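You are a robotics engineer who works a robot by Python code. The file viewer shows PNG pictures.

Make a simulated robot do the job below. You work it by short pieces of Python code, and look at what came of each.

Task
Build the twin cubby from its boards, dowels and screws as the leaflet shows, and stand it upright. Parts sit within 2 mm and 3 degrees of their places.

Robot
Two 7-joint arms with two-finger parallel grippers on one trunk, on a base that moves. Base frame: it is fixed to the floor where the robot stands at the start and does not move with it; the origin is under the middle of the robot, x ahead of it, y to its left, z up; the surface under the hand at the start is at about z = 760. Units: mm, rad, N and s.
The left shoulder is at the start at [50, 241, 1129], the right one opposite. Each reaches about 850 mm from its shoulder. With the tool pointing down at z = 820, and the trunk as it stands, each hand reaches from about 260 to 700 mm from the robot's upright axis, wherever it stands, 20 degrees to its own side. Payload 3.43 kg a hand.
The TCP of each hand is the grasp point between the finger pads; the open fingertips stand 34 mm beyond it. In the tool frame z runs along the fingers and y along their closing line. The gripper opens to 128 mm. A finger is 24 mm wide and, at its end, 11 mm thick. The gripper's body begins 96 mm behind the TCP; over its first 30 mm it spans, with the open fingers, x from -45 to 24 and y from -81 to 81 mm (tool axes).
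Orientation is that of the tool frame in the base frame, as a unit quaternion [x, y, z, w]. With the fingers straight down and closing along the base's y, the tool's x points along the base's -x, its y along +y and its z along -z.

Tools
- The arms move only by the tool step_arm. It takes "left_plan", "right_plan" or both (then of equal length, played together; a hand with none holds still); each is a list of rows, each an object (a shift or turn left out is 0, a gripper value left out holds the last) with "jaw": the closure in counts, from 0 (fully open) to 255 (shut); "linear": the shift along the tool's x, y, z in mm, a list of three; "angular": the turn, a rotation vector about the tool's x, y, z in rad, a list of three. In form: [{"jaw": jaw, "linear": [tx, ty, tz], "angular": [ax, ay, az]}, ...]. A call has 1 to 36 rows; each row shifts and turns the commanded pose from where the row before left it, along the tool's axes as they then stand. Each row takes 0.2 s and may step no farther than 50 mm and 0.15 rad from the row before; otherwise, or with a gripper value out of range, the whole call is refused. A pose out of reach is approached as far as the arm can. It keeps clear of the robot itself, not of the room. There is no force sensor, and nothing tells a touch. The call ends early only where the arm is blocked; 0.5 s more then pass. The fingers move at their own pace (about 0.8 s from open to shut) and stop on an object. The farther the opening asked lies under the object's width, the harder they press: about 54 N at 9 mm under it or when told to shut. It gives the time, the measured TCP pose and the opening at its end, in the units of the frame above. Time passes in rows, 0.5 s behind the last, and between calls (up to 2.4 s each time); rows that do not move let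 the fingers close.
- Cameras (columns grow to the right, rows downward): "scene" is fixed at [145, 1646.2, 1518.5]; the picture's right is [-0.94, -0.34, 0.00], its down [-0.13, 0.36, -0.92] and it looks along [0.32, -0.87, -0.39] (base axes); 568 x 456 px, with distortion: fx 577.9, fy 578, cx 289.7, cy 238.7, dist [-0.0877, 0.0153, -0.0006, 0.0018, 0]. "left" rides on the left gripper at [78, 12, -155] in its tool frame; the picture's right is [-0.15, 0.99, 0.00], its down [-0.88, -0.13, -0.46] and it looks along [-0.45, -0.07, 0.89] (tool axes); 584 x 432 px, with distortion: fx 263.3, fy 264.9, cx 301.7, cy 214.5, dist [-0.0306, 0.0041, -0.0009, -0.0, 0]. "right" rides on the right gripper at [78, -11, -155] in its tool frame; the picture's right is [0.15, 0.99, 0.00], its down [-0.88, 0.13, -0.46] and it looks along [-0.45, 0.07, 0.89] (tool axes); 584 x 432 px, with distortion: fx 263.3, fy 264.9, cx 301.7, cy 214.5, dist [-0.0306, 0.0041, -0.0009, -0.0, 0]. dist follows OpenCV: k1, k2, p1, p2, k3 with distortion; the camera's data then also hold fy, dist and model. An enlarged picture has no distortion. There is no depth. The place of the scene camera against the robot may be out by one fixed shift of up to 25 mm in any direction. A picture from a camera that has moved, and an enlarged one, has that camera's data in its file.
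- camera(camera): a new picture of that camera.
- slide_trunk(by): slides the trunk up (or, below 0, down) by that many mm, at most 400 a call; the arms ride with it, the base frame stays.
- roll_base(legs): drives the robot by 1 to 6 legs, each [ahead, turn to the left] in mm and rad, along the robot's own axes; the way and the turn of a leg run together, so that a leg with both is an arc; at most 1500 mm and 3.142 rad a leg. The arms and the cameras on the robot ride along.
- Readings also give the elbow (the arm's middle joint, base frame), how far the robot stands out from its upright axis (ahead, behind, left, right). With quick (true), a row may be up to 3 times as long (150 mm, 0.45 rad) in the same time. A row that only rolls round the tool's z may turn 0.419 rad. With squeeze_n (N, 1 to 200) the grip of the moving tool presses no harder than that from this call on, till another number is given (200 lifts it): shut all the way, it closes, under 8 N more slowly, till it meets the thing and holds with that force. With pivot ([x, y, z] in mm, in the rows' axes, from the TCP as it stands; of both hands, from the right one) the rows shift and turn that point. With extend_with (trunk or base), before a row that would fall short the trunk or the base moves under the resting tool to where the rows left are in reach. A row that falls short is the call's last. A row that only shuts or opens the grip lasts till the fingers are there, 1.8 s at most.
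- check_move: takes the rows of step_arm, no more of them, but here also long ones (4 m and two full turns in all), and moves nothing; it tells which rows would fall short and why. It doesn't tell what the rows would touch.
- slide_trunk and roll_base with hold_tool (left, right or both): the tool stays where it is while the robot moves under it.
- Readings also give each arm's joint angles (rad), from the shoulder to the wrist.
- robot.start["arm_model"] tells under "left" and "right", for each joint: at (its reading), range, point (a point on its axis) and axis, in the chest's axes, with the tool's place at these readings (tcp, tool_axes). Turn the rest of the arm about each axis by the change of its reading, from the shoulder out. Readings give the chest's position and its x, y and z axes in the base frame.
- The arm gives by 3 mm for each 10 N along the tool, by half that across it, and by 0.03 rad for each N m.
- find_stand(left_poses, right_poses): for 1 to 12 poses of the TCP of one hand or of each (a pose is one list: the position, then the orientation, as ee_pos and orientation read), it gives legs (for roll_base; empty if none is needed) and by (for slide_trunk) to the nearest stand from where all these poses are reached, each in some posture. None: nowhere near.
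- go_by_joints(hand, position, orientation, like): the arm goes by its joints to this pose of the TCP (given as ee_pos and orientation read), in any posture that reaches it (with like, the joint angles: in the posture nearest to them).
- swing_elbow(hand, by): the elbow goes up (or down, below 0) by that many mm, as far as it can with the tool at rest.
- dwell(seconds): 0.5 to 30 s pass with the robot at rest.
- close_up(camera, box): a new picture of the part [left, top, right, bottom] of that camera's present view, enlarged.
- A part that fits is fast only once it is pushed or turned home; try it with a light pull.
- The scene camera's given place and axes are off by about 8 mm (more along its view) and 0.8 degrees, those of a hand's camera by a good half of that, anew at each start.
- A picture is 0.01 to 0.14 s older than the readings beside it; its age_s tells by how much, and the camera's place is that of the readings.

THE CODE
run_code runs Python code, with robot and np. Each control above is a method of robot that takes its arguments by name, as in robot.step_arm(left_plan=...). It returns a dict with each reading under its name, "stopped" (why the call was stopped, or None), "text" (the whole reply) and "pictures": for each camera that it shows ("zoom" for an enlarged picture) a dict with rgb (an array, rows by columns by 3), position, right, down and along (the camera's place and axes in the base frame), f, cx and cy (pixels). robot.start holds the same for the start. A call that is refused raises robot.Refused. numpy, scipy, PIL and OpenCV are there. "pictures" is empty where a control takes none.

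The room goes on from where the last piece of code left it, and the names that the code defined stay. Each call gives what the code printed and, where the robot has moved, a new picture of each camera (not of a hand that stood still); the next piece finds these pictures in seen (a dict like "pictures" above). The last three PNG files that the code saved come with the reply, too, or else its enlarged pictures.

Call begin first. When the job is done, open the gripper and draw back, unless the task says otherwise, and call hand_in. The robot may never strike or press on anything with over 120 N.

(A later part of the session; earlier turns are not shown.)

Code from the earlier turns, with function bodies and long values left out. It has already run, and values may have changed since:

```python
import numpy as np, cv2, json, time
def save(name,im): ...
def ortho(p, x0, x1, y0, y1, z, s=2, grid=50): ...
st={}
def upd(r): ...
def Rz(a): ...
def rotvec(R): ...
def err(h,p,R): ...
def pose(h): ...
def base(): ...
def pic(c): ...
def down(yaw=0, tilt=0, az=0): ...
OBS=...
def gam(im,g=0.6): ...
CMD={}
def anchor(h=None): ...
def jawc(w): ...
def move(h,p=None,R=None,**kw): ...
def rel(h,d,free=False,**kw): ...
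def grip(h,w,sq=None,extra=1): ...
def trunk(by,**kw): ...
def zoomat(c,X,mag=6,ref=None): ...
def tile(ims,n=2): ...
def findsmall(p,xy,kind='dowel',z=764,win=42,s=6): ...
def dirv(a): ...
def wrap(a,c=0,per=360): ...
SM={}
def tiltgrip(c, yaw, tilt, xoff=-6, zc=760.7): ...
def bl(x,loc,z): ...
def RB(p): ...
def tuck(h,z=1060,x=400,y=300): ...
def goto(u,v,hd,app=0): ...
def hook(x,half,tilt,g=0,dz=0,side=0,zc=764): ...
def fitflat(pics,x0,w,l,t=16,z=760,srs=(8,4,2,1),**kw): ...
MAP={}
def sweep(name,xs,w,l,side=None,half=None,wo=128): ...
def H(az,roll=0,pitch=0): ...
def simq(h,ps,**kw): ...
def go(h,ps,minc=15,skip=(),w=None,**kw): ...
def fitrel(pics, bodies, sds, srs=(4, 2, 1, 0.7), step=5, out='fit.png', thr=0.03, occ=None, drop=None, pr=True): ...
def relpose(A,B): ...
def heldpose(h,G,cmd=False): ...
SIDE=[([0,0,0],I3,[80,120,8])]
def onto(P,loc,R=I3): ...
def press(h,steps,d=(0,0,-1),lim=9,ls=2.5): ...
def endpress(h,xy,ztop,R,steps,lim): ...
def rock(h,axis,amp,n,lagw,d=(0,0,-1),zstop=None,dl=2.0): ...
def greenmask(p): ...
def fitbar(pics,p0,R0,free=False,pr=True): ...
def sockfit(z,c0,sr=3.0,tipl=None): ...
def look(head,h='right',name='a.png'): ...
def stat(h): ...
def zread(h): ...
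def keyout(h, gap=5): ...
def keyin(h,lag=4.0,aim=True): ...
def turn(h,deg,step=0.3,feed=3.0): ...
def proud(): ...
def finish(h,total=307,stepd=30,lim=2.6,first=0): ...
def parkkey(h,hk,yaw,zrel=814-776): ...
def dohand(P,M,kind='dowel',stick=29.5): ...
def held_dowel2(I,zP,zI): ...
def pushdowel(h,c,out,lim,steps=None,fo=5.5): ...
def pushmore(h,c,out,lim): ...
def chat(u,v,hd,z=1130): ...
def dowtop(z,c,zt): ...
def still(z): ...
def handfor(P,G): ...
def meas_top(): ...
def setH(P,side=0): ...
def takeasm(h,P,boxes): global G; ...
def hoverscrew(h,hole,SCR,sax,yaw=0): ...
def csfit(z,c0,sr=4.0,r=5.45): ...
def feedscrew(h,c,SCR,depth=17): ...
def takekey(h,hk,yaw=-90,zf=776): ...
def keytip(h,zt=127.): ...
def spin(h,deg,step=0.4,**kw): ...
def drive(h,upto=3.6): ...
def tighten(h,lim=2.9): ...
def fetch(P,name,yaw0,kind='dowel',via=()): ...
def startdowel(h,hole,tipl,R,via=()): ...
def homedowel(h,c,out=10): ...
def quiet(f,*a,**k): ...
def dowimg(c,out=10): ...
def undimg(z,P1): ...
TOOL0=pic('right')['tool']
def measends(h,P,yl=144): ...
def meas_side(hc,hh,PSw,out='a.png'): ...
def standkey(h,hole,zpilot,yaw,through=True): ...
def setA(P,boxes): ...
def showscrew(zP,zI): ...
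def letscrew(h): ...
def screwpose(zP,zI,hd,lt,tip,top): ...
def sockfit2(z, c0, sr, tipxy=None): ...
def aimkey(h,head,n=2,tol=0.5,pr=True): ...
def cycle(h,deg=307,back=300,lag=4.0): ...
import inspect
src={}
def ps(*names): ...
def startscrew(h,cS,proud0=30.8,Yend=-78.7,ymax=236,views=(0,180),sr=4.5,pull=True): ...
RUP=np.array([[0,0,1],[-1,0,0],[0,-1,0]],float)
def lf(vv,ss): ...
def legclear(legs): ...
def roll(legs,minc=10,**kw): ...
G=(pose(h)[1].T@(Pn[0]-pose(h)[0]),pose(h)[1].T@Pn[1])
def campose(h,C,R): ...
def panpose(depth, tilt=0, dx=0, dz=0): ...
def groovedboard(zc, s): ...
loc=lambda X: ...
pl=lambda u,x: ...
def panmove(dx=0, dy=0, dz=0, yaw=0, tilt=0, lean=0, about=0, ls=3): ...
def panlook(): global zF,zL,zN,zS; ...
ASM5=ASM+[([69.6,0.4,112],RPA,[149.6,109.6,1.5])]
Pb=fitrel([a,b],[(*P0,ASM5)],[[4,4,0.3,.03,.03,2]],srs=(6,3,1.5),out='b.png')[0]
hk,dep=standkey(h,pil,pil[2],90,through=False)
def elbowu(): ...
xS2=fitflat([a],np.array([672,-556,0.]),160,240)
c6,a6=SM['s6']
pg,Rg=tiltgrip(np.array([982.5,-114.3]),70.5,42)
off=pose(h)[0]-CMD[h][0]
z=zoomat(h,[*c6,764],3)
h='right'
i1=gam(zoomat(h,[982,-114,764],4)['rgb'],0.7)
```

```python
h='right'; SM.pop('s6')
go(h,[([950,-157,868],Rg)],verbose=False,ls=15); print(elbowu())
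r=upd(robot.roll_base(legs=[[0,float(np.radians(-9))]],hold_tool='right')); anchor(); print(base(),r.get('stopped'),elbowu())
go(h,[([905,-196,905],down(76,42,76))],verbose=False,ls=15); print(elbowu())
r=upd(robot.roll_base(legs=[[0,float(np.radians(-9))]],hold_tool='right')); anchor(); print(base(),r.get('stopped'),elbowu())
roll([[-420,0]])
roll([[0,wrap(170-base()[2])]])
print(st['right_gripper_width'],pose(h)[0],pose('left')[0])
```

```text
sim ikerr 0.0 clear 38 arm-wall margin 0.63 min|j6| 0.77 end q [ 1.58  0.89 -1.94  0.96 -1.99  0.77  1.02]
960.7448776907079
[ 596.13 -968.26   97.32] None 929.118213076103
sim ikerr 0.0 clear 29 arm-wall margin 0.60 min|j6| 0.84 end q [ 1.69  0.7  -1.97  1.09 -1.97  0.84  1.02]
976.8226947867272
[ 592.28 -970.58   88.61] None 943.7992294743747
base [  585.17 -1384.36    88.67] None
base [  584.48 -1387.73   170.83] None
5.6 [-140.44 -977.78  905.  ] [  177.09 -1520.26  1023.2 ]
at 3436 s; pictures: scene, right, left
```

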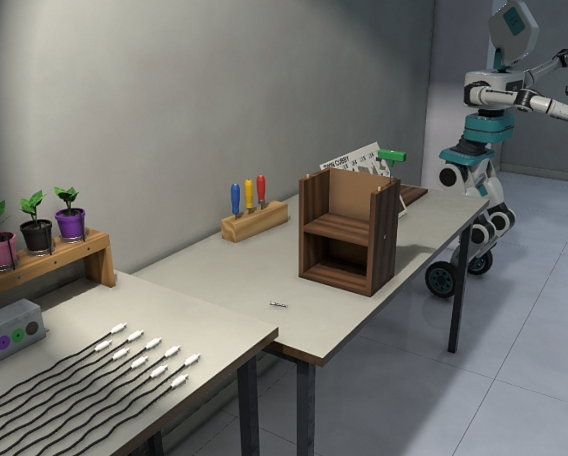

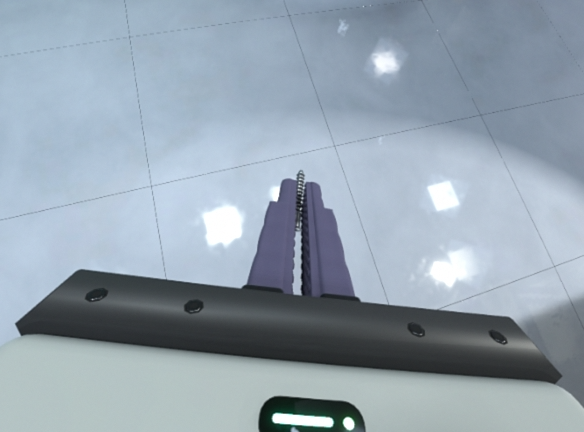

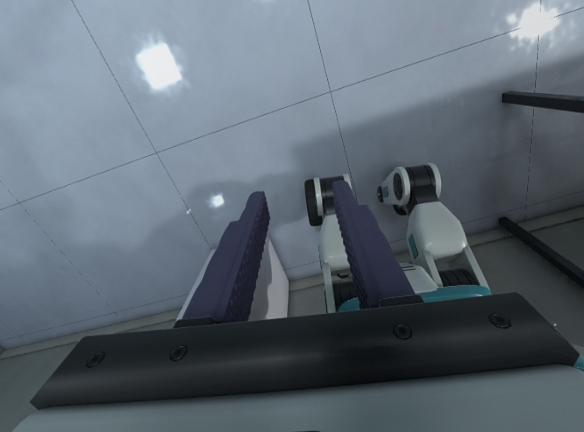

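```python
roll([[800,0]])
hd=base()[2]
go('right',[(RB([520,-280,980]),down(hd,30,hd))],verbose=False)
goto(30,-740,0,app=280)
print(st['right_gripper_width'])
go('left',[([560,-545,1000],down(0,10,0))],verbose=False,jaw=jawc(110),squeeze_n=200); upd(robot.dwell(seconds=0.5))
a=pic('left'); xS2=fitflat([a],xS2,160,240); OBS['side2']=(np.r_[xS2[:2],768],Rz(xS2[2]),[80,120,8]); print(st['right_gripper_width'])
```

```text
base [ -207.18 -1262.9    171.06] None
sim ikerr 0.0 clear 300 other hand margin 0.49 min|j6| 1.34 end q [ 1.78  1.09 -1.62  2.02 -1.86  1.34  0.97]
base [ -210.06 -1258.89    94.06] None
base [-247.69 -741.66   94.06] None
base [-242.48 -740.23    0.21] None
base [  31.73 -743.91   -0.02] None
5.6
sim ikerr 0.0 clear 158 leaflet margin 0.53 min|j6| 1.48 end q [ 1.97  0.67 -1.8   1.6  -1.4   1.48  0.91]
fit [ 670.28 -552.92    0.04    0.31] n 127 inl 0.64 sd [0.23 0.28 0.16 0.77]
5.6
at 3462 s; pictures: scene, right, left
```

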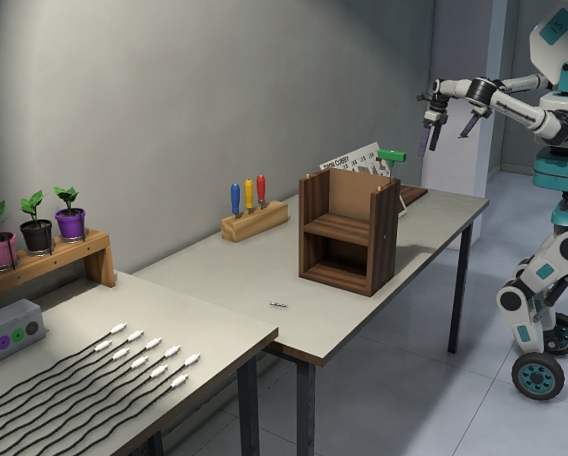

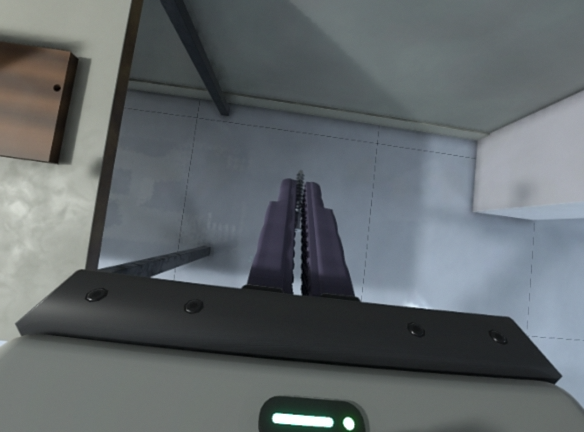

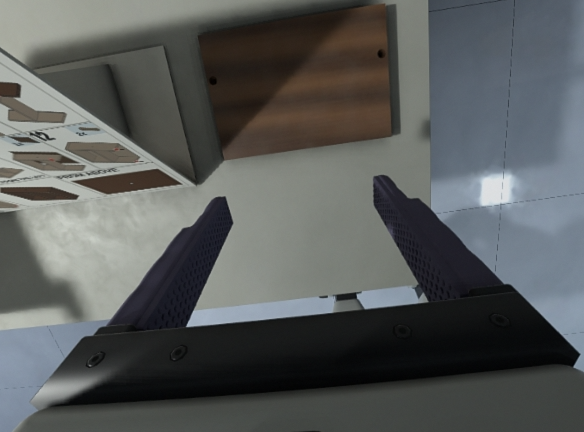

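```python
h='left'
MAP['side2']=(list(xS2),160,240)
xs=[list(xS2),[520,-553,0],[364,-553,0]]; sweep('side2',xs,160,240,side=0,half=80,wo=110)
pA,RA=hook(xS2,80,22,g=5,zc=766)
go(h,[(pA+[0,0,75],RA),(pA+[0,0,16],RA)],w=110,skip=('table','side2'),verbose=False,ls=25)
upd(robot.dwell(seconds=0.5)); a=pic('left'); i1=ortho(a,680,820,-700,-420,776,3,20)
move(h,pA,None,ls=6,free=False)
psH2=[hook(np.array(x,float),80,22,g=0,zc=766) for x in xs[1:]]
go(h,psH2,w=110,skip=('table','side2'),ls=8,as_=0.04,free=False)
rel(h,[8,0,0],ls=6,verbose=False); rel(h,[0,0,100],ls=20,verbose=False,free=True)
go(h,[([390,-545,1010],down(0))],w=110,skip=('side2',),verbose=False)
upd(robot.dwell(seconds=0.5)); a=pic('left'); xS2=fitflat([a],np.array([362,-553,0.]),160,240); OBS['side2']=(np.r_[xS2[:2],768],Rz(xS2[2]),[80,120,8])
save('a.png',tile([i1,ortho(a,240,480,-720,-400,760,2.6,20)],1))
```

```text
sweep of side2 least gap 50 to leafbase
sim ikerr 0.0 clear 88 leaflet margin 0.51 min|j6| 1.04 end q [ 1.45  0.17 -1.7   0.54 -1.66  1.04  0.42]
left at [ 757.62 -554.03  800.2 ] err [0.09 1.18 1.82] [ 0.01 -0.11  0.13] w 109.6 t 3466.8
sim ikerr 0.0 clear 89 leaflet margin 0.28 min|j6| 1.03 end q [ 1.41  0.9  -1.8   2.24 -2.27  1.3   1.48]
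left at [ 446.73 -552.17  801.4 ] err [-0.3  -0.83  0.62] [ 0.16  0.1  -0.11] w 109.6 t 3475.4
sim ikerr 0.0 clear 132 table margin 0.38 min|j6| 1.62 end q [ 2.03  0.89 -1.69  2.12 -1.2   1.62  1.22]
fit [ 365.28 -555.07    0.07    0.72] n 161 inl 0.78 sd [0.22 0.27 0.15 0.65]
at 3479 s; pictures: scene, left, a.png
```

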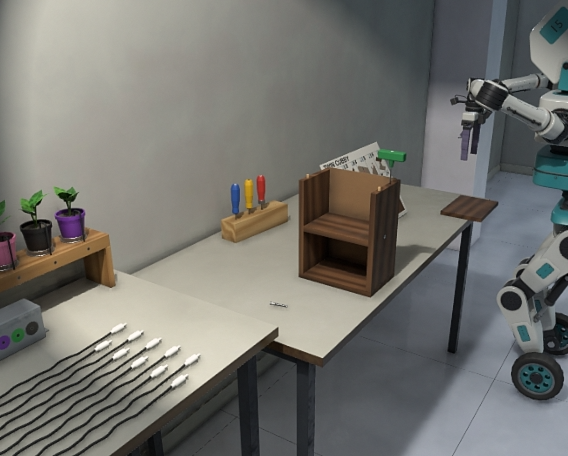

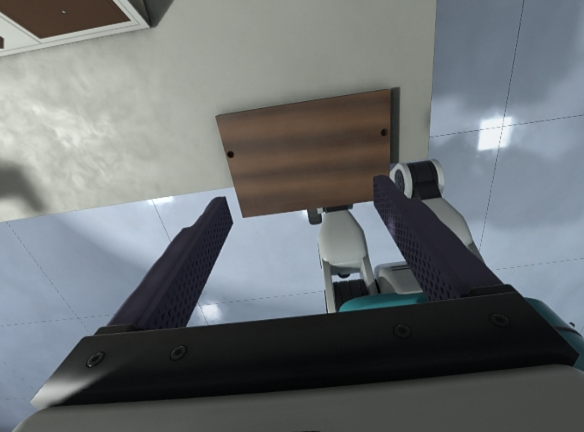

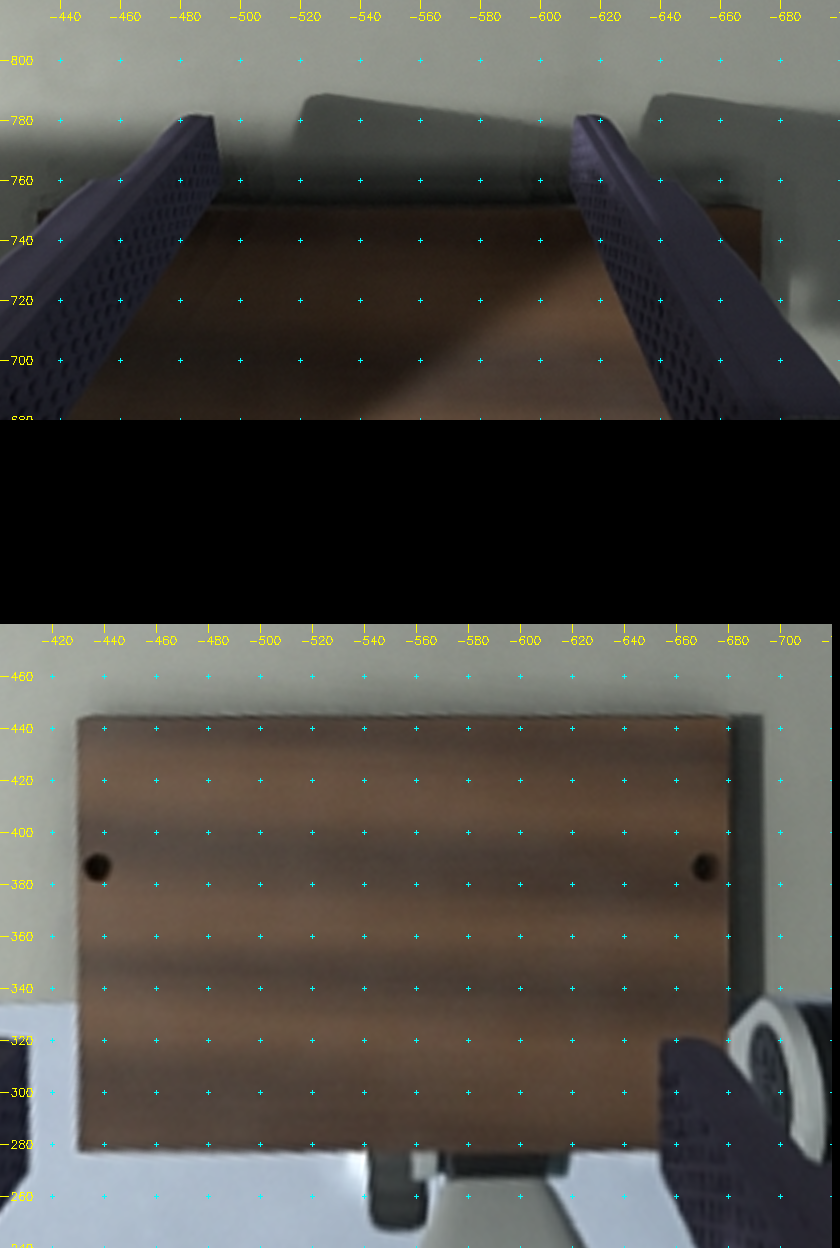

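```python
h='left'
tuck('left',1060)
roll([[-330,0]])
goto(-62,-1107,6,app=240)
upd(robot.dwell(seconds=0.5)); a=pic('left'); xS2=fitflat([a],xS2,160,240); OBS['side2']=(np.r_[xS2[:2],768],Rz(xS2[2]),[80,120,8])
azP=xS2[2]; gp=bl(xS2,[-80+10,0],768); pre=gp-dirv(azP)*70; print(gp)
psP=[([300,-790,1020],down(-90,50,-90)),([255,-810,940],H(-80,0)),([235,-770,900],H(-65,-90)),([215,-650,880],H(-30,-90)),(pre+[0,0,70],H(azP,-90)),(pre,H(azP,-90))]
go(h,psP[:4],w=44,jaw=jawc(44),verbose=False)
go(h,psP[4:],w=44,minc=12)
upd(robot.dwell(seconds=0.5)); print(st['left_joint angles'],st['right_gripper_width'])
save('a.png',tile([pic('left')['rgb'],zoomat('scene',gp,5)['rgb']]))
```

```text
base [-303.19 -739.71    0.15] None
base [-299.54 -741.87   90.27] None
base [ -299.45 -1130.9     90.22] None
base [ -294.93 -1131.61     5.36] None
base [  -64.31 -1113.28     5.48] None
fit [ 364.67 -554.15    0.03    0.72] n 133 inl 0.80 sd [0.21 0.45 0.18 0.78]
[ 294.67 -554.18  768.  ]
sim ikerr 0.0 clear 67 side2 margin 0.52 min|j6| 1.23 end q [ 0.15  1.75 -1.45  1.75  0.96  1.34 -1.41]
sim ikerr 0.0 clear 26 side2 margin 0.52 min|j6| 1.35 end q [ 0.39  1.4  -1.86  1.45  1.53  1.46 -1.61]
left at [ 224.38 -555.18  769.9 ] err [ 0.29  0.96 -1.9 ] [-0.08  0.16  0.26] w 44.5 t 3512.0
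[0.731, 1.398, -2.253, 1.487, 1.585, 1.515, -1.618] 5.6
at 3512 s; pictures: scene, right, left, a.png
```

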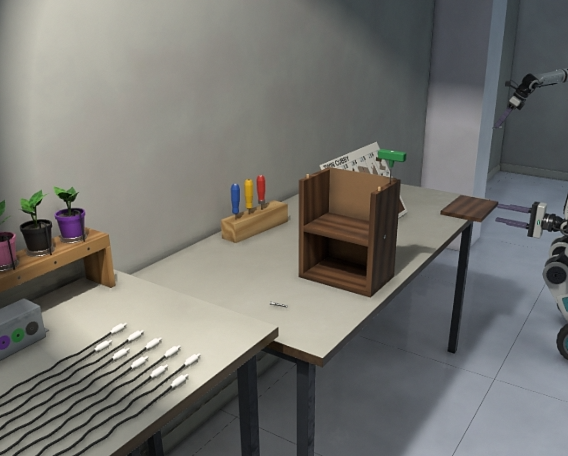

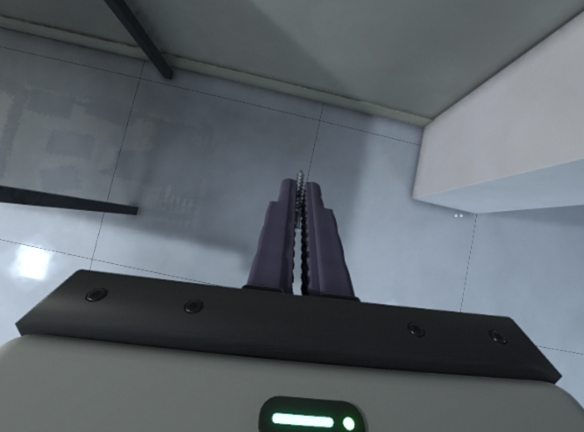

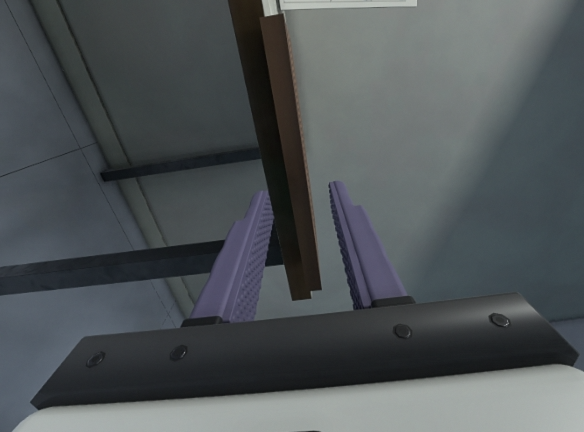

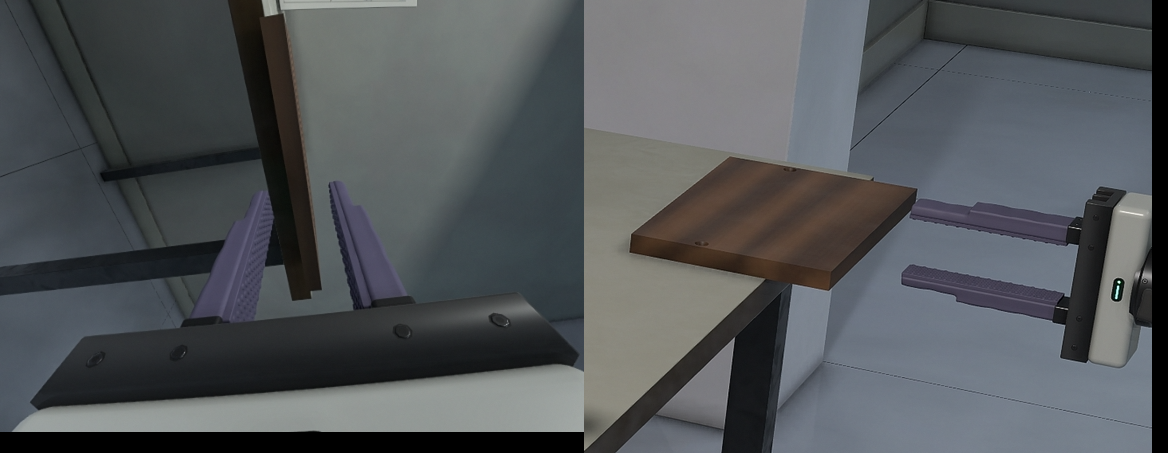

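```python
h='left'
OBS.pop('side2')
go(h,[(gp+[0,0,0.3],H(azP,-90))],w=44,minc=-2,ls=12)
grip(h,24,200,1); grip(h,0,200,2)
PS=(np.r_[xS2[:2],768],Rz(xS2[2])); takeasm(h,PS,SIDE); setA(Pb,ASM5)
rel(h,[0,0,15],ls=5); rel(h,[0,0,100],ls=20)
print(st['left_gripper_width'],G)
```

```text
sim ikerr 0.0 clear -1 table margin 0.70 min|j6| 1.29 end q [ 0.58  1.37 -1.87  1.43  1.55  1.29 -1.61]
left at [ 294.25 -553.57  767.1 ] err [ 0.42 -0.61  1.2 ] [-0.06  0.05  0.14] w 44.5 t 3514.2
left grip 24.5
left grip 16.0
left at [ 294.52 -553.81  782.7 ] err [-0.02 -0.13  0.12] [ 0.1  -0.59  0.26] w 16.0 t 3517.4
left at [ 294.84 -555.07  883.3 ] err [-0.34  1.13 -0.48] [-0.02 -0.08  0.1 ] w 16.0 t 3519.3
16.0 (array([-0.17,  0.15, 70.17]), array([[ 0.,  1.,  0.],
       [-0., -0.,  1.],
       [ 1., -0.,  0.]]))
at 3519 s; pictures: scene, left
```

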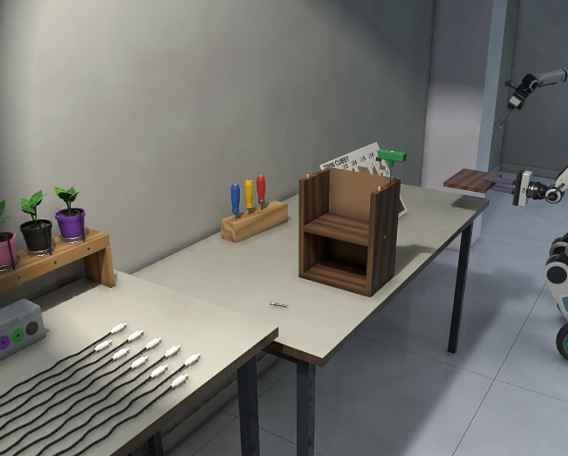

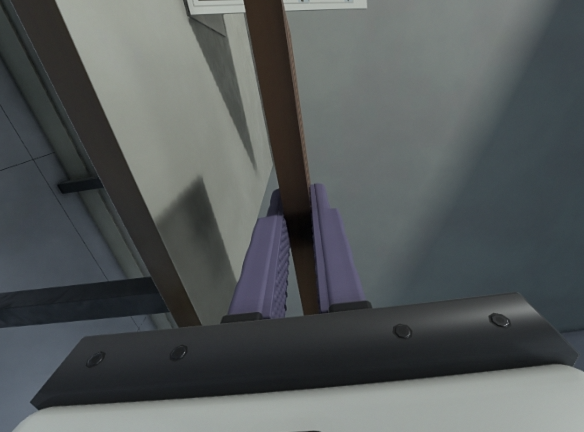

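```python
roll([[-250,0]])
h='left'; hd=base()[2]
psQ=[(RB([330,490,940]),H(hd-35,-90)),(RB([340,440,1000]),H(hd-65,-90)),(RB([350,430,1060]),H(hd-88,-90))]
go(h,psQ,w=16,verbose=False,as_=0.08,ls=25)
trunk(90); print(pose('left')[0],pose('right')[0],st['left_joint angles'])
go('right',[(RB([430,-300,1080]),down(hd-20,35,hd-20))],verbose=False)
goto(-10,100,0,app=280)
print(pose('left')[0],pose('right')[0],st['right_gripper_width'])
```

```text
base [ -312.68 -1133.66     5.42] None
sim ikerr 0.0 clear 121 held-arm margin 0.14 min|j6| 1.31 end q [ 0.68  1.55 -0.91  1.23 -0.    1.86 -0.24]
chest 1223.5 None
[  -3.43 -671.97 1148.3 ] [  231.14 -1360.25  1068.9 ] [0.939, 1.552, -1.182, 1.223, 0.005, 1.864, -0.241]
sim ikerr 0.0 clear 448 other arm margin 0.11 min|j6| 1.55 end q [ 1.96  1.2  -1.78  2.4  -1.98  1.55  1.54]
base [ -316.23 -1131.88    88.27] None
base [-281.4   101.13   88.9 ] None
base [-282.63  101.12   -1.  ] None
base [-11.86  95.12  -1.4 ] None
[ 348.71  519.84 1146.8 ] [ 413.98 -214.39 1080.4 ] 5.6
at 3551 s; pictures: scene, right, left
```

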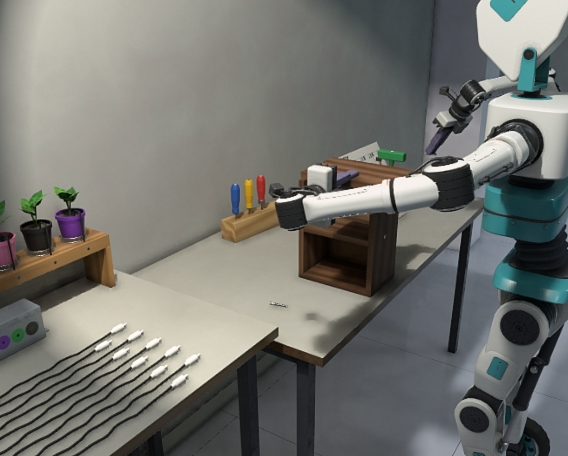

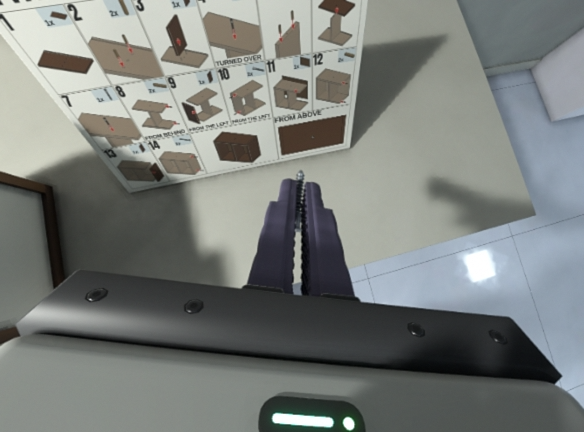

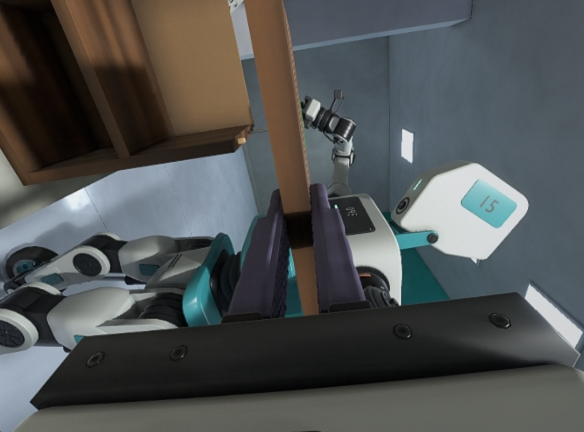

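```python
h='right'
for az_ in (-30,0,30,60):
    pg,Rg=tiltgrip(np.array([450,-40.]),az_,42); print(az_,end=' '); simq(h,[(pg+[0,0,120],Rg),(pg,Rg)],skip=('table',),w=24)
```

```text
-30 sim ikerr 0.0 clear 66 bottom margin 0.23 min|j6| 1.60 end q [ 1.22  0.26 -2.07  1.78 -2.63  1.6   2.36]
0 sim ikerr 6.7 clear 99 leaflet margin 0.03 min|j6| 1.18 end q [ 1.55  0.24 -2.54  1.98 -2.83  1.18  2.42]
30 sim ikerr 0.0 clear 89 leaflet margin 0.03 min|j6| 0.81 end q [ 0.37  0.82 -1.04  1.98 -2.83  0.81  0.63]
60 sim ikerr 0.0 clear 86 leaflet margin 0.49 min|j6| 0.44 end q [ 0.87  0.95 -1.52  1.76 -1.85  0.44 -0.34]
at 3551 s; pictures: none, as the robot has not moved
```

```python
h='right'
pg,Rg=tiltgrip(np.array([450,-40.]),-30,42)
go(h,[(pg+[0,0,120],Rg),(pg+[0,0,12],Rg)],skip=('table',),w=8,verbose=False,ls=30)
o=press(h,[6,3,2,1.5],lim=2.5)
grip(h,22,extra=2); upd(robot.dwell(seconds=0.7))
rel(h,[0,0,8],ls=4,verbose=False); anchor(h); rel(h,[0,0,60],ls=15,verbose=False,free=True); grip(h,60,200,1)
z=zoomat(h,[450,-40,764],3); c2,a2,im=findsmall(z,np.array([450,-40.]),'screw'); save('a.png',im); SM['s6']=(c2,a2)
```

```text
sim ikerr 0.0 clear 66 bottom margin 0.25 min|j6| 1.62 end q [ 1.25  0.26 -2.07  1.81 -2.61  1.62  2.36]
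at 801.5 lag 1.5 side [0.31 0.87 0.  ] ang [ 0.15 -0.06  0.02] w 5.6
at 797.2 lag 0.2 side [0.21 1.26 0.  ] ang [ 0.15 -0.06  0.02] w 5.6
at 796.4 lag 1.4 side [0.14 0.72 0.  ] ang [ 0.15 -0.06  0.02] w 5.6
at 794.6 lag 1.1 side [0.22 0.02 0.  ] ang [ 0.15 -0.06  0.02] w 5.6
right grip 22.2
right grip 60.5
screw [451.45 -43.16] ang -28.2 len 43.8 wid 3.4
at 3564 s; pictures: scene, right, a.png
```

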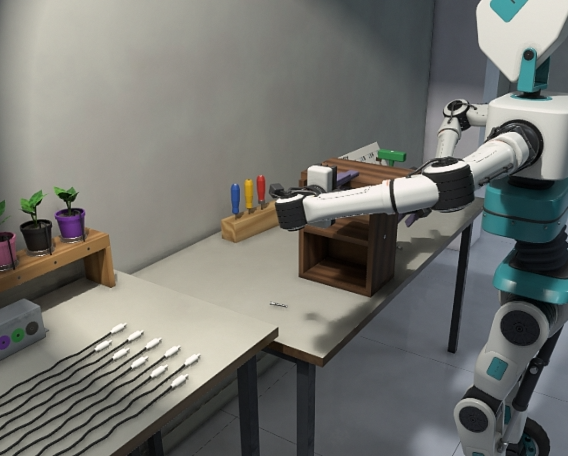

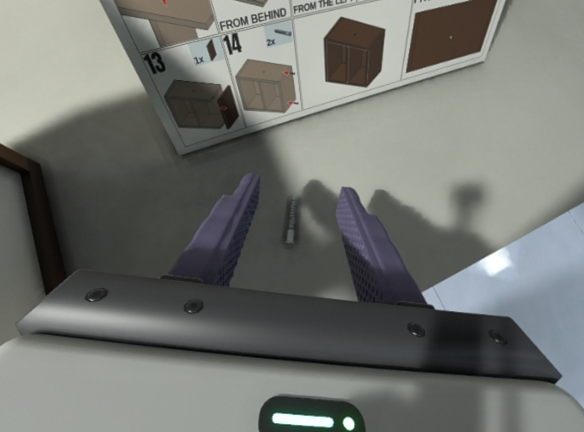

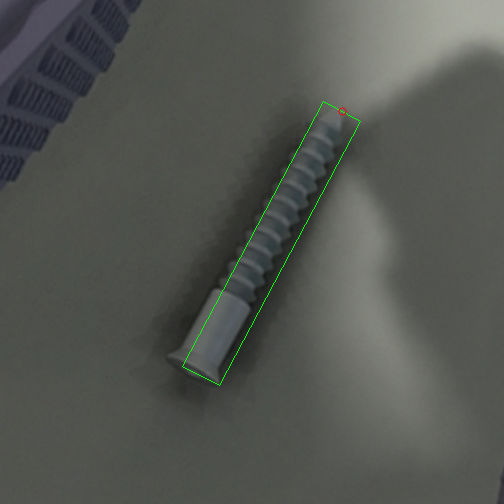

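```python
SM['s6']=(np.array([451.,-42.]),152.)
h='right'
go(h,[([400,-120,1000],down(-10,25,-10)),([400,-150,1230],down(30))],verbose=False)
roll([[-280,0]])
goto(46,272,10,app=260)
print(pose('left')[0],pose('right')[0],st['chest position'][2])
go(h,[([420,100,1240],down(80)),(np.r_[hk[:2],1230],down(90))],w=105,jaw=jawc(105),verbose=False)
upd(robot.dwell(seconds=0.6)); a=pic('right'); b=zoomat('scene',onto(Pb,[0,0,112])[0],2.5)
Pb=fitrel([a],[(*Pb,ASM5)],[[4,4,0.3,.03,.03,2]],srs=(6,3,1.5),out='b.png')[0]; ywA=np.degrees(rotvec(Pb[1]@RUP.T))[2]; print(Pb[0],ywA); setA(Pb,ASM5)
print(onto(Pb,[25,-144,0])[0],hk)
```

```text
sim ikerr 0.0 clear 92 bottom margin 0.05 min|j6| 1.43 end q [ 2.12  0.81 -1.52  1.67 -1.12  1.96  0.41]
base [-290.82   97.59   -1.  ] None
base [-295.07   94.86   57.84] None
base [-212.25  232.68   58.07] None
base [-208.38  229.65    9.6 ] None
base [ 44.39 272.4    9.66] None
[ 320.74  757.08 1145.9 ] [ 492.88  107.68 1229.7 ] 1225.6
sim ikerr 0.0 clear 27 key margin 0.05 min|j6| 1.77 end q [ 2.23  0.56 -1.48  1.92 -0.88  1.77  0.05]
fitrel n [307] inl 0.76 cams [[-0.0, -0.0, 0.0]]
[372.01 252.56 920.01] 0.294267915550476
[ 372.14  227.54 1064.01] [ 372.36  226.88 1064.01]
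at 3587 s; pictures: scene, right, left, b.png
```

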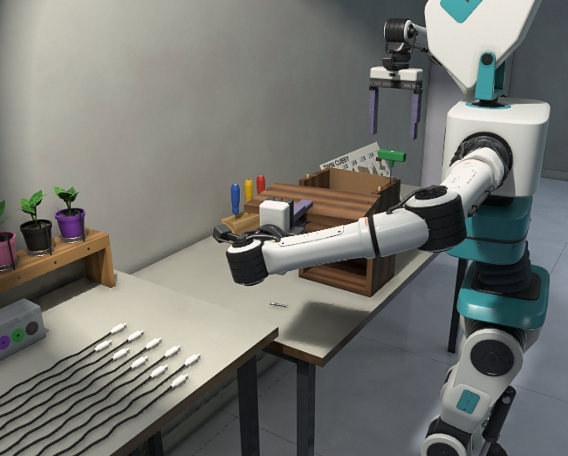

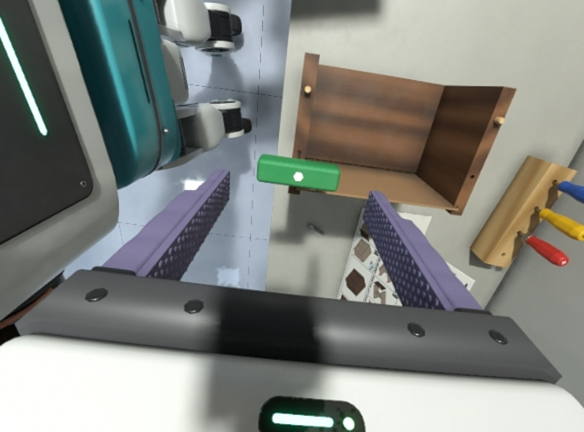

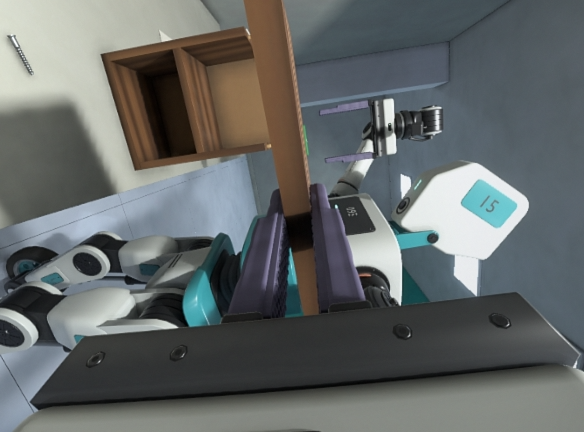

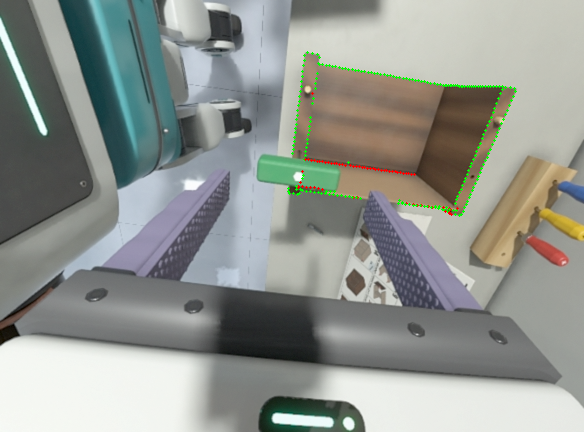

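```python
takekey('right',hk,90,1115)
KT,im=keytip('right'); save('a.png',im)
ps('still') if 'still' in src else None
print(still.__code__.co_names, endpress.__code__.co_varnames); ps('endpress')
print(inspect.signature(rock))
```

```text
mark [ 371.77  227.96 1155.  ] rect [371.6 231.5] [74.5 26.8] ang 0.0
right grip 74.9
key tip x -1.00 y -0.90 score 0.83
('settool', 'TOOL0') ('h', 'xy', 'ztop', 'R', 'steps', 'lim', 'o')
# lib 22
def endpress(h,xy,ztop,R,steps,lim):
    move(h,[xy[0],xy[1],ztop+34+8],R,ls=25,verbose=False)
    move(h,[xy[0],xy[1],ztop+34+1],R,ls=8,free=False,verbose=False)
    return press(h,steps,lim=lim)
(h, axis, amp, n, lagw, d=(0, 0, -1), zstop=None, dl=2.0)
at 3595 s; pictures: scene, right, a.png
```

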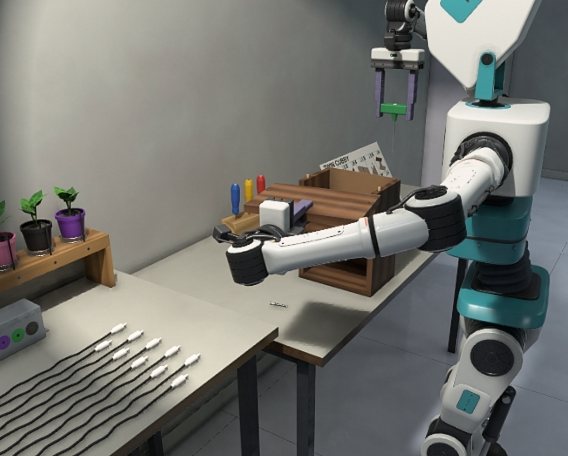

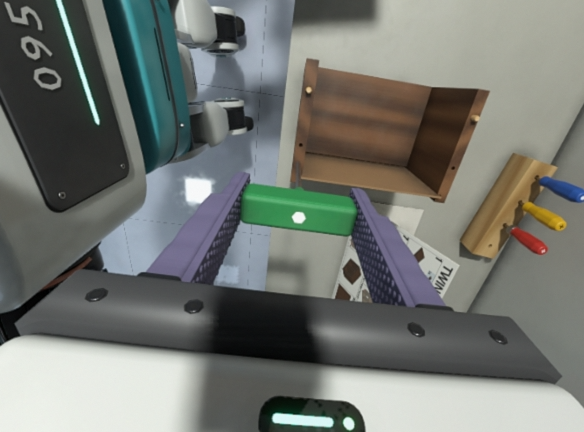

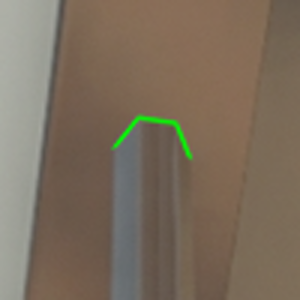

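```python
go('right',[([472,160,1258],down(90))],verbose=False); upd(robot.dwell(seconds=1.0))
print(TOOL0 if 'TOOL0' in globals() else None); ps('settool')
zz=pic('right'); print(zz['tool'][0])
```

```text
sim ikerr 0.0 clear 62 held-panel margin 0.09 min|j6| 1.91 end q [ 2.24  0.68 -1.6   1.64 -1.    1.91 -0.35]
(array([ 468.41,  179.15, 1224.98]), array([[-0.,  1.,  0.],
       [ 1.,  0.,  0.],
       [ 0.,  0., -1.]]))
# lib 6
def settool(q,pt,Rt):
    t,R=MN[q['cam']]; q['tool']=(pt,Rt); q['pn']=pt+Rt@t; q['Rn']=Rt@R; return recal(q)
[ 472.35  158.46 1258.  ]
at 3597 s; pictures: scene, right
```

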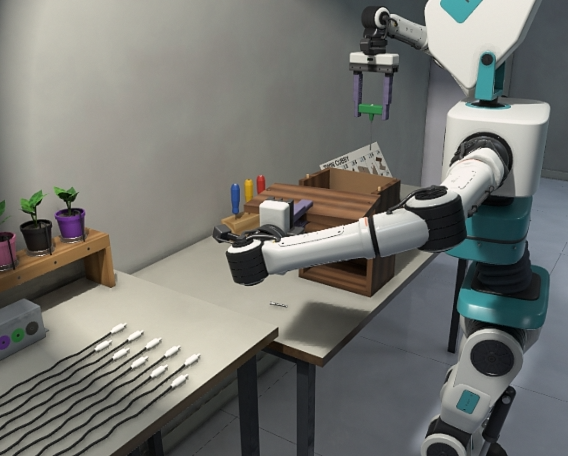

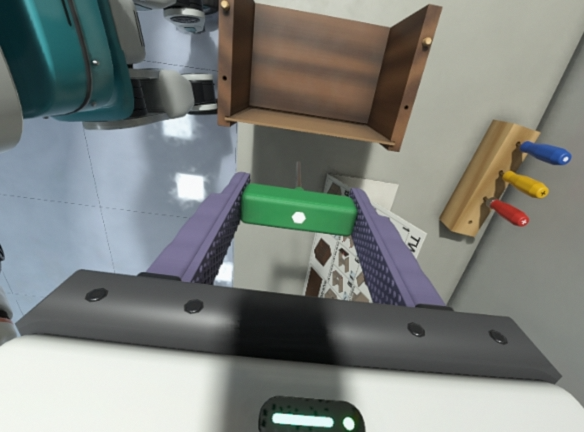

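```python
go('right',[([472,205,1258],down(90))],verbose=False); upd(robot.dwell(seconds=1.0))
TOOL0=pic('right')['tool']
out,ywm=measends('right',Pb,-144)
nP,fP=out['n'][0],out['f'][0]
ctr=(nP+fP)/2; Rw=Rz(ywm)@RUP
Pb=(ctr-Rw@np.array([25,-144,112.]),Rw); print(Pb[0],[loc(out[k][1]) for k in 'nf']); setA(Pb,ASM5)
```

```text
sim ikerr 0.0 clear 59 held-panel margin 0.16 min|j6| 1.85 end q [ 2.27  0.55 -1.65  1.57 -0.96  1.85 -0.32]
n pilot [ 372.07  228.02 1064.01] r 2.61 q 1.00 dowel [ 372.03  297.86 1071.22] q 0.48
f pilot [ 596.19  229.36 1064.01] r 2.59 q 1.00 dowel [ 595.37  299.24 1071.21] q 0.62
pilot spacing 224.13 yaw 0.34
[371.98 253.02 920.01] [array([ -44.84, -151.21,    0.31]), array([ -44.88, -151.21,  223.67])]
at 3599 s; pictures: scene, right, a.png
```

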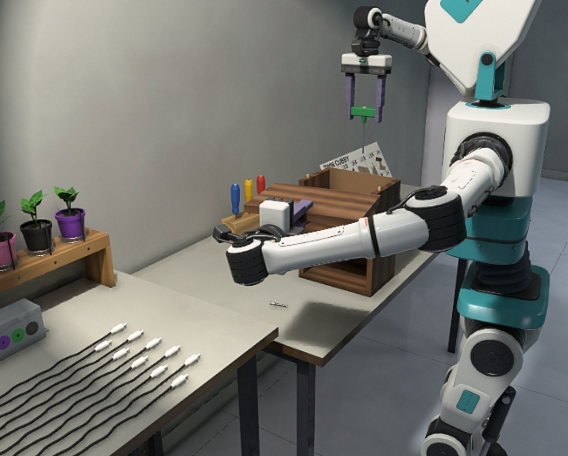

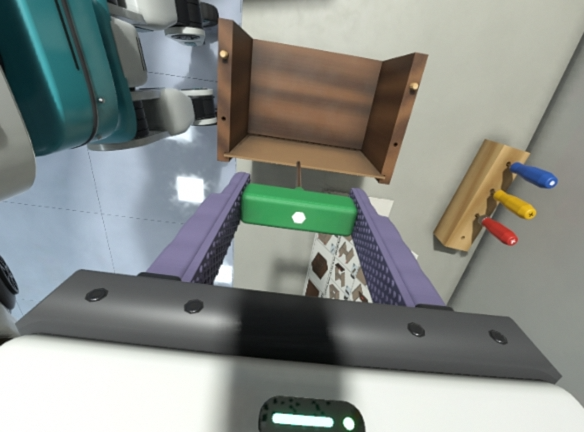

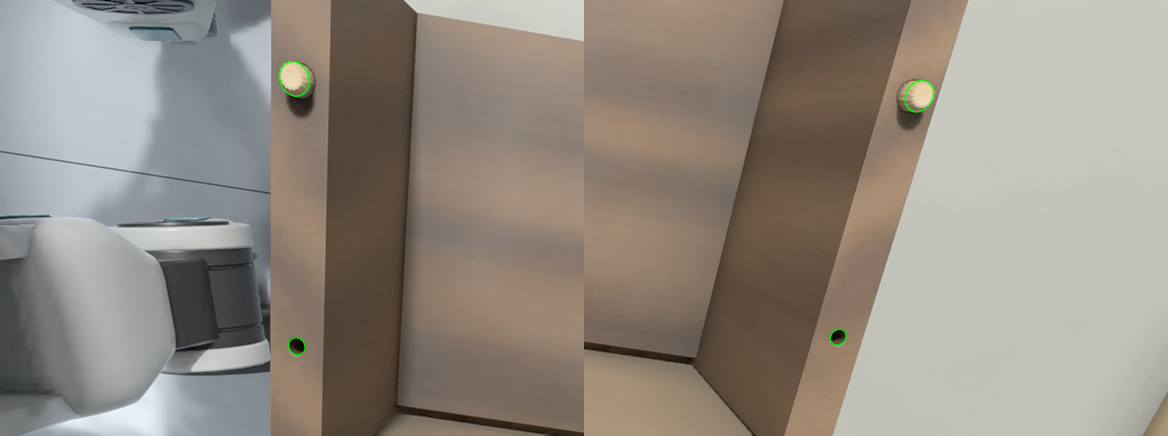

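```python
h='left'
PSw=(onto(Pb,[0,-152,112])[0],Rz(ywm-90)); print(PSw[0])
p,R=handfor((PSw[0]+[0,0,14],PSw[1]),G)
OBS['dowels']=(onto(Pb,[-45,-149,112])[0],Rz(0.4),[116,4,5])
go(h,[(p+[-60,260,30],R),(p+[0,180,12],R),(p+[0,0,12],R)],w=16,minc=5,verbose=False,ls=25,as_=0.08,skip=('dowels',))
move(h,p,R,ls=6,verbose=False)
Pt=meas_side('right','left',(PSw[0]+[0,0,14],PSw[1])); print(st['left_joint angles'])
```

```text
[ 483.98  253.69 1072.01]
sim ikerr 0.0 clear 23 held-panel margin 0.49 min|j6| 0.89 end q [ 0.98  0.67 -1.14  1.62 -0.49  0.89  0.07]
fit rel (array([-1.04, -1.57, -0.99]), array([-0.06,  0.2 ,  0.14])) holes [-1.13 -1.2 ] [-1.53 -1.02] | arm [-0.81 -0.98 -1.05]
[1.058, 0.696, -1.292, 1.609, -0.347, 0.867, -0.065]
at 3606 s; pictures: scene, left, a.png
```

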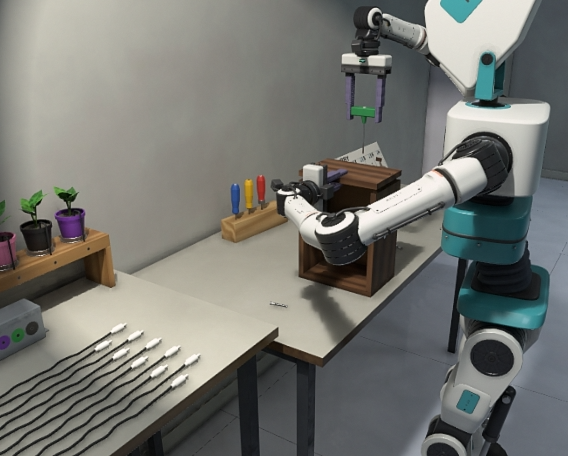

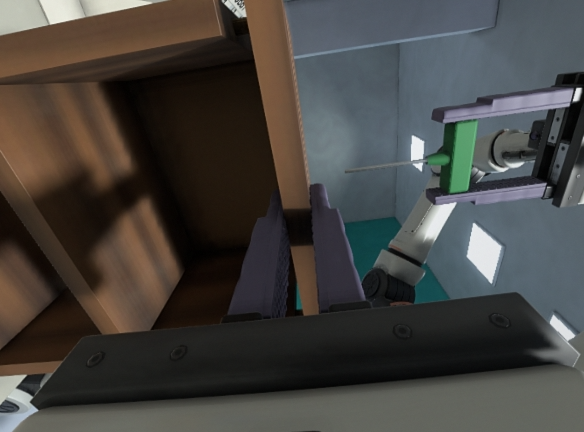

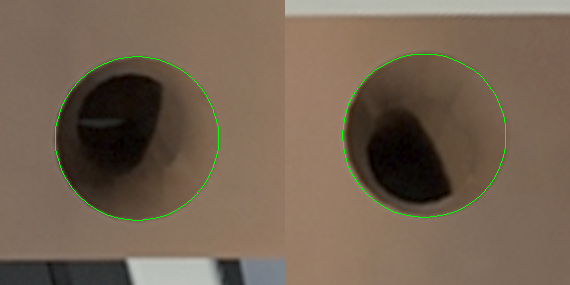

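```python
h='left'
def sidemove(dx,dy,dz,ls=3):
    move(h,CMD[h][0]+PSw[1]@np.array([dx,dy,dz],float),None,ls=ls,free=False,verbose=False)
sidemove(1.2,1.0,-2.0)
Pt=meas_side('right','left',PSw); print(err(h,*CMD[h]))
```

```text
fit rel (array([ 0.59, -0.78, 11.34]), array([-0.05,  0.22,  0.14])) holes [ 0.53 -0.46] [ 0.12 -0.23] | arm [ 0.68  0.53 11.45]
(array([-0.13, -0.16,  0.18]), array([ 0.03, -0.01,  0.07]))
at 3607 s; pictures: scene, a.png
```

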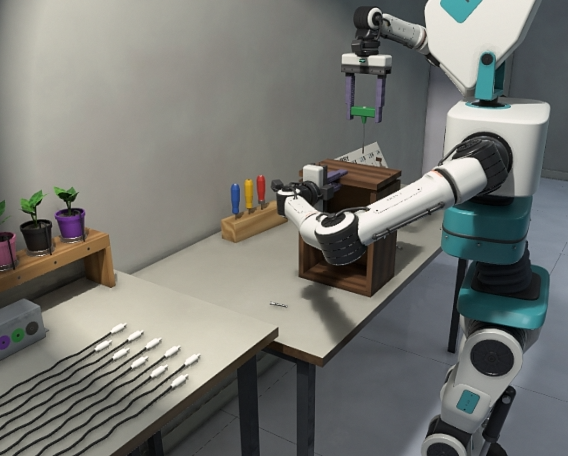

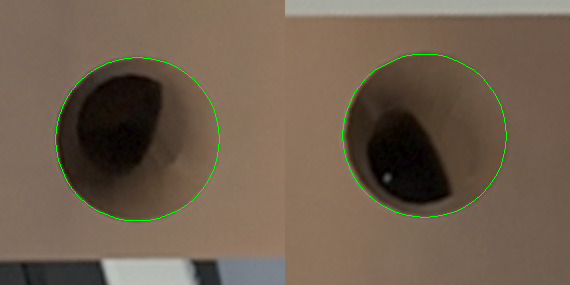

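```python
h='left'
sidemove(-0.3,0.4,-2.0,2)
for k in range(4):
    sidemove(0,0,-1.6,1.6); e,a=err(h,*CMD[h]); gap=relpose(PSw,heldpose(h,G))[0][2]; print('gap %.1f lag %.1f'%(gap,-e[2]),e[:2],a)
    if -e[2]>2.5: break
Pt=meas_side('right','left',PSw,out=None)
save('a.png',tile([gam(zoomat('scene',onto(Pb,[0,-150,0])[0],6)['rgb'],0.6),gam(zoomat('left',onto(Pb,[-45,-150,224])[0],3)['rgb'],0.6)]))
```

```text
gap 7.8 lag -0.2 [-0.51  0.36] [ 0.03 -0.01  0.07]
gap 5.7 lag -0.8 [ 0.56 -0.19] [0.11 0.   0.06]
gap 5.7 lag 0.5 [ 0.56 -0.19] [ 0.29 -0.06 -0.02]
gap 6.3 lag 2.7 [ 0.78 -0.24] [0.36 0.03 0.07]
fit rel (array([ 0.22, -0.36,  5.77]), array([ 0.03, -0.17,  0.08])) holes [-0.09  0.26] [-0.28  0.37] | arm [0.28 0.02 6.34]
at 3611 s; pictures: scene, left, a.png
```

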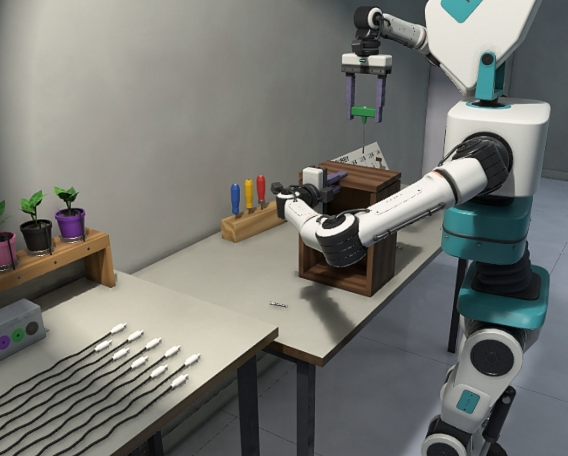

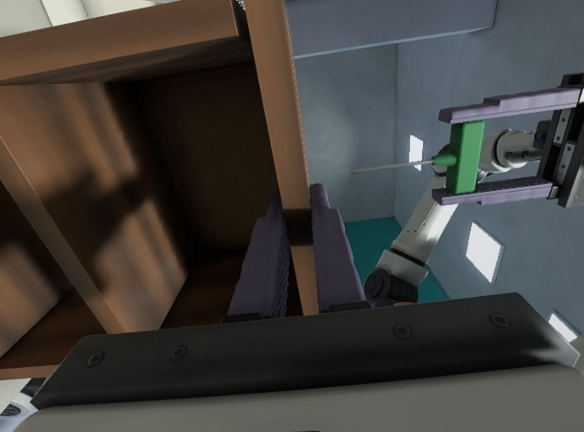

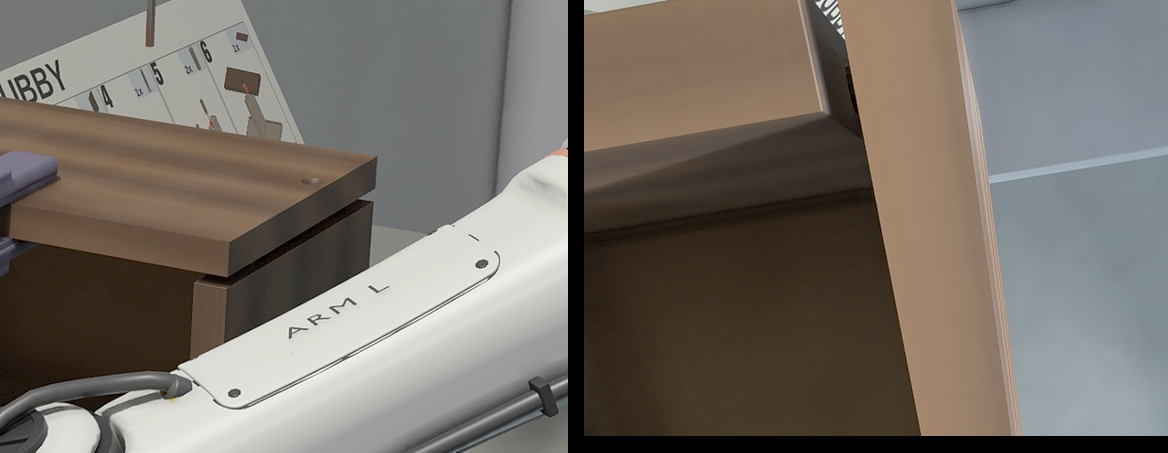

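```python
h='left'
for k in range(5):
    sidemove(0,0,-1.6,1.6); e,a=err(h,*CMD[h]); gap=relpose(PSw,heldpose(h,G))[0][2]; print('gap %.1f lag %.1f'%(gap,-e[2]),e[:2],a)
    if -e[2]>5.5: break
Pt=meas_side('right','left',PSw,out=None)
save('a.png',tile([gam(zoomat('scene',onto(Pb,[0,-150,0])[0],6)['rgb'],0.6),gam(zoomat('left',onto(Pb,[-45,-150,224])[0],3)['rgb'],0.6)]))
```

```text
gap 5.0 lag 2.9 [-0.04 -1.07] [0.44 0.04 0.06]
left at [ 484.8  324.4 1075.9] err [-0.04 -1.07 -4.12] [0.44 0.04 0.06] w 16.0 t 3611.7
gap 4.6 lag 4.1 [-0.04 -1.07] [0.44 0.04 0.06]
left at [ 482.74  323.56 1075.2 ] err [ 2.02 -0.23 -5.02] [0.44 0.04 0.06] w 16.0 t 3612.1
gap 3.9 lag 5.0 [ 2.02 -0.23] [0.44 0.04 0.06]
left at [ 482.74  323.56 1074.8 ] err [ 2.02 -0.23 -6.22] [ 0.51  0.13 -0.01] w 16.0 t 3612.6
gap 3.6 lag 6.2 [ 2.02 -0.23] [ 0.51  0.13 -0.01]
fit rel (array([ 0.37, -0.22,  3.86]), array([-0.02, -0.32,  0.09])) holes [-0.13  0.71] [-0.32  0.9 ] | arm [ 0.28 -1.12  3.62]
at 3613 s; pictures: scene, a.png
```

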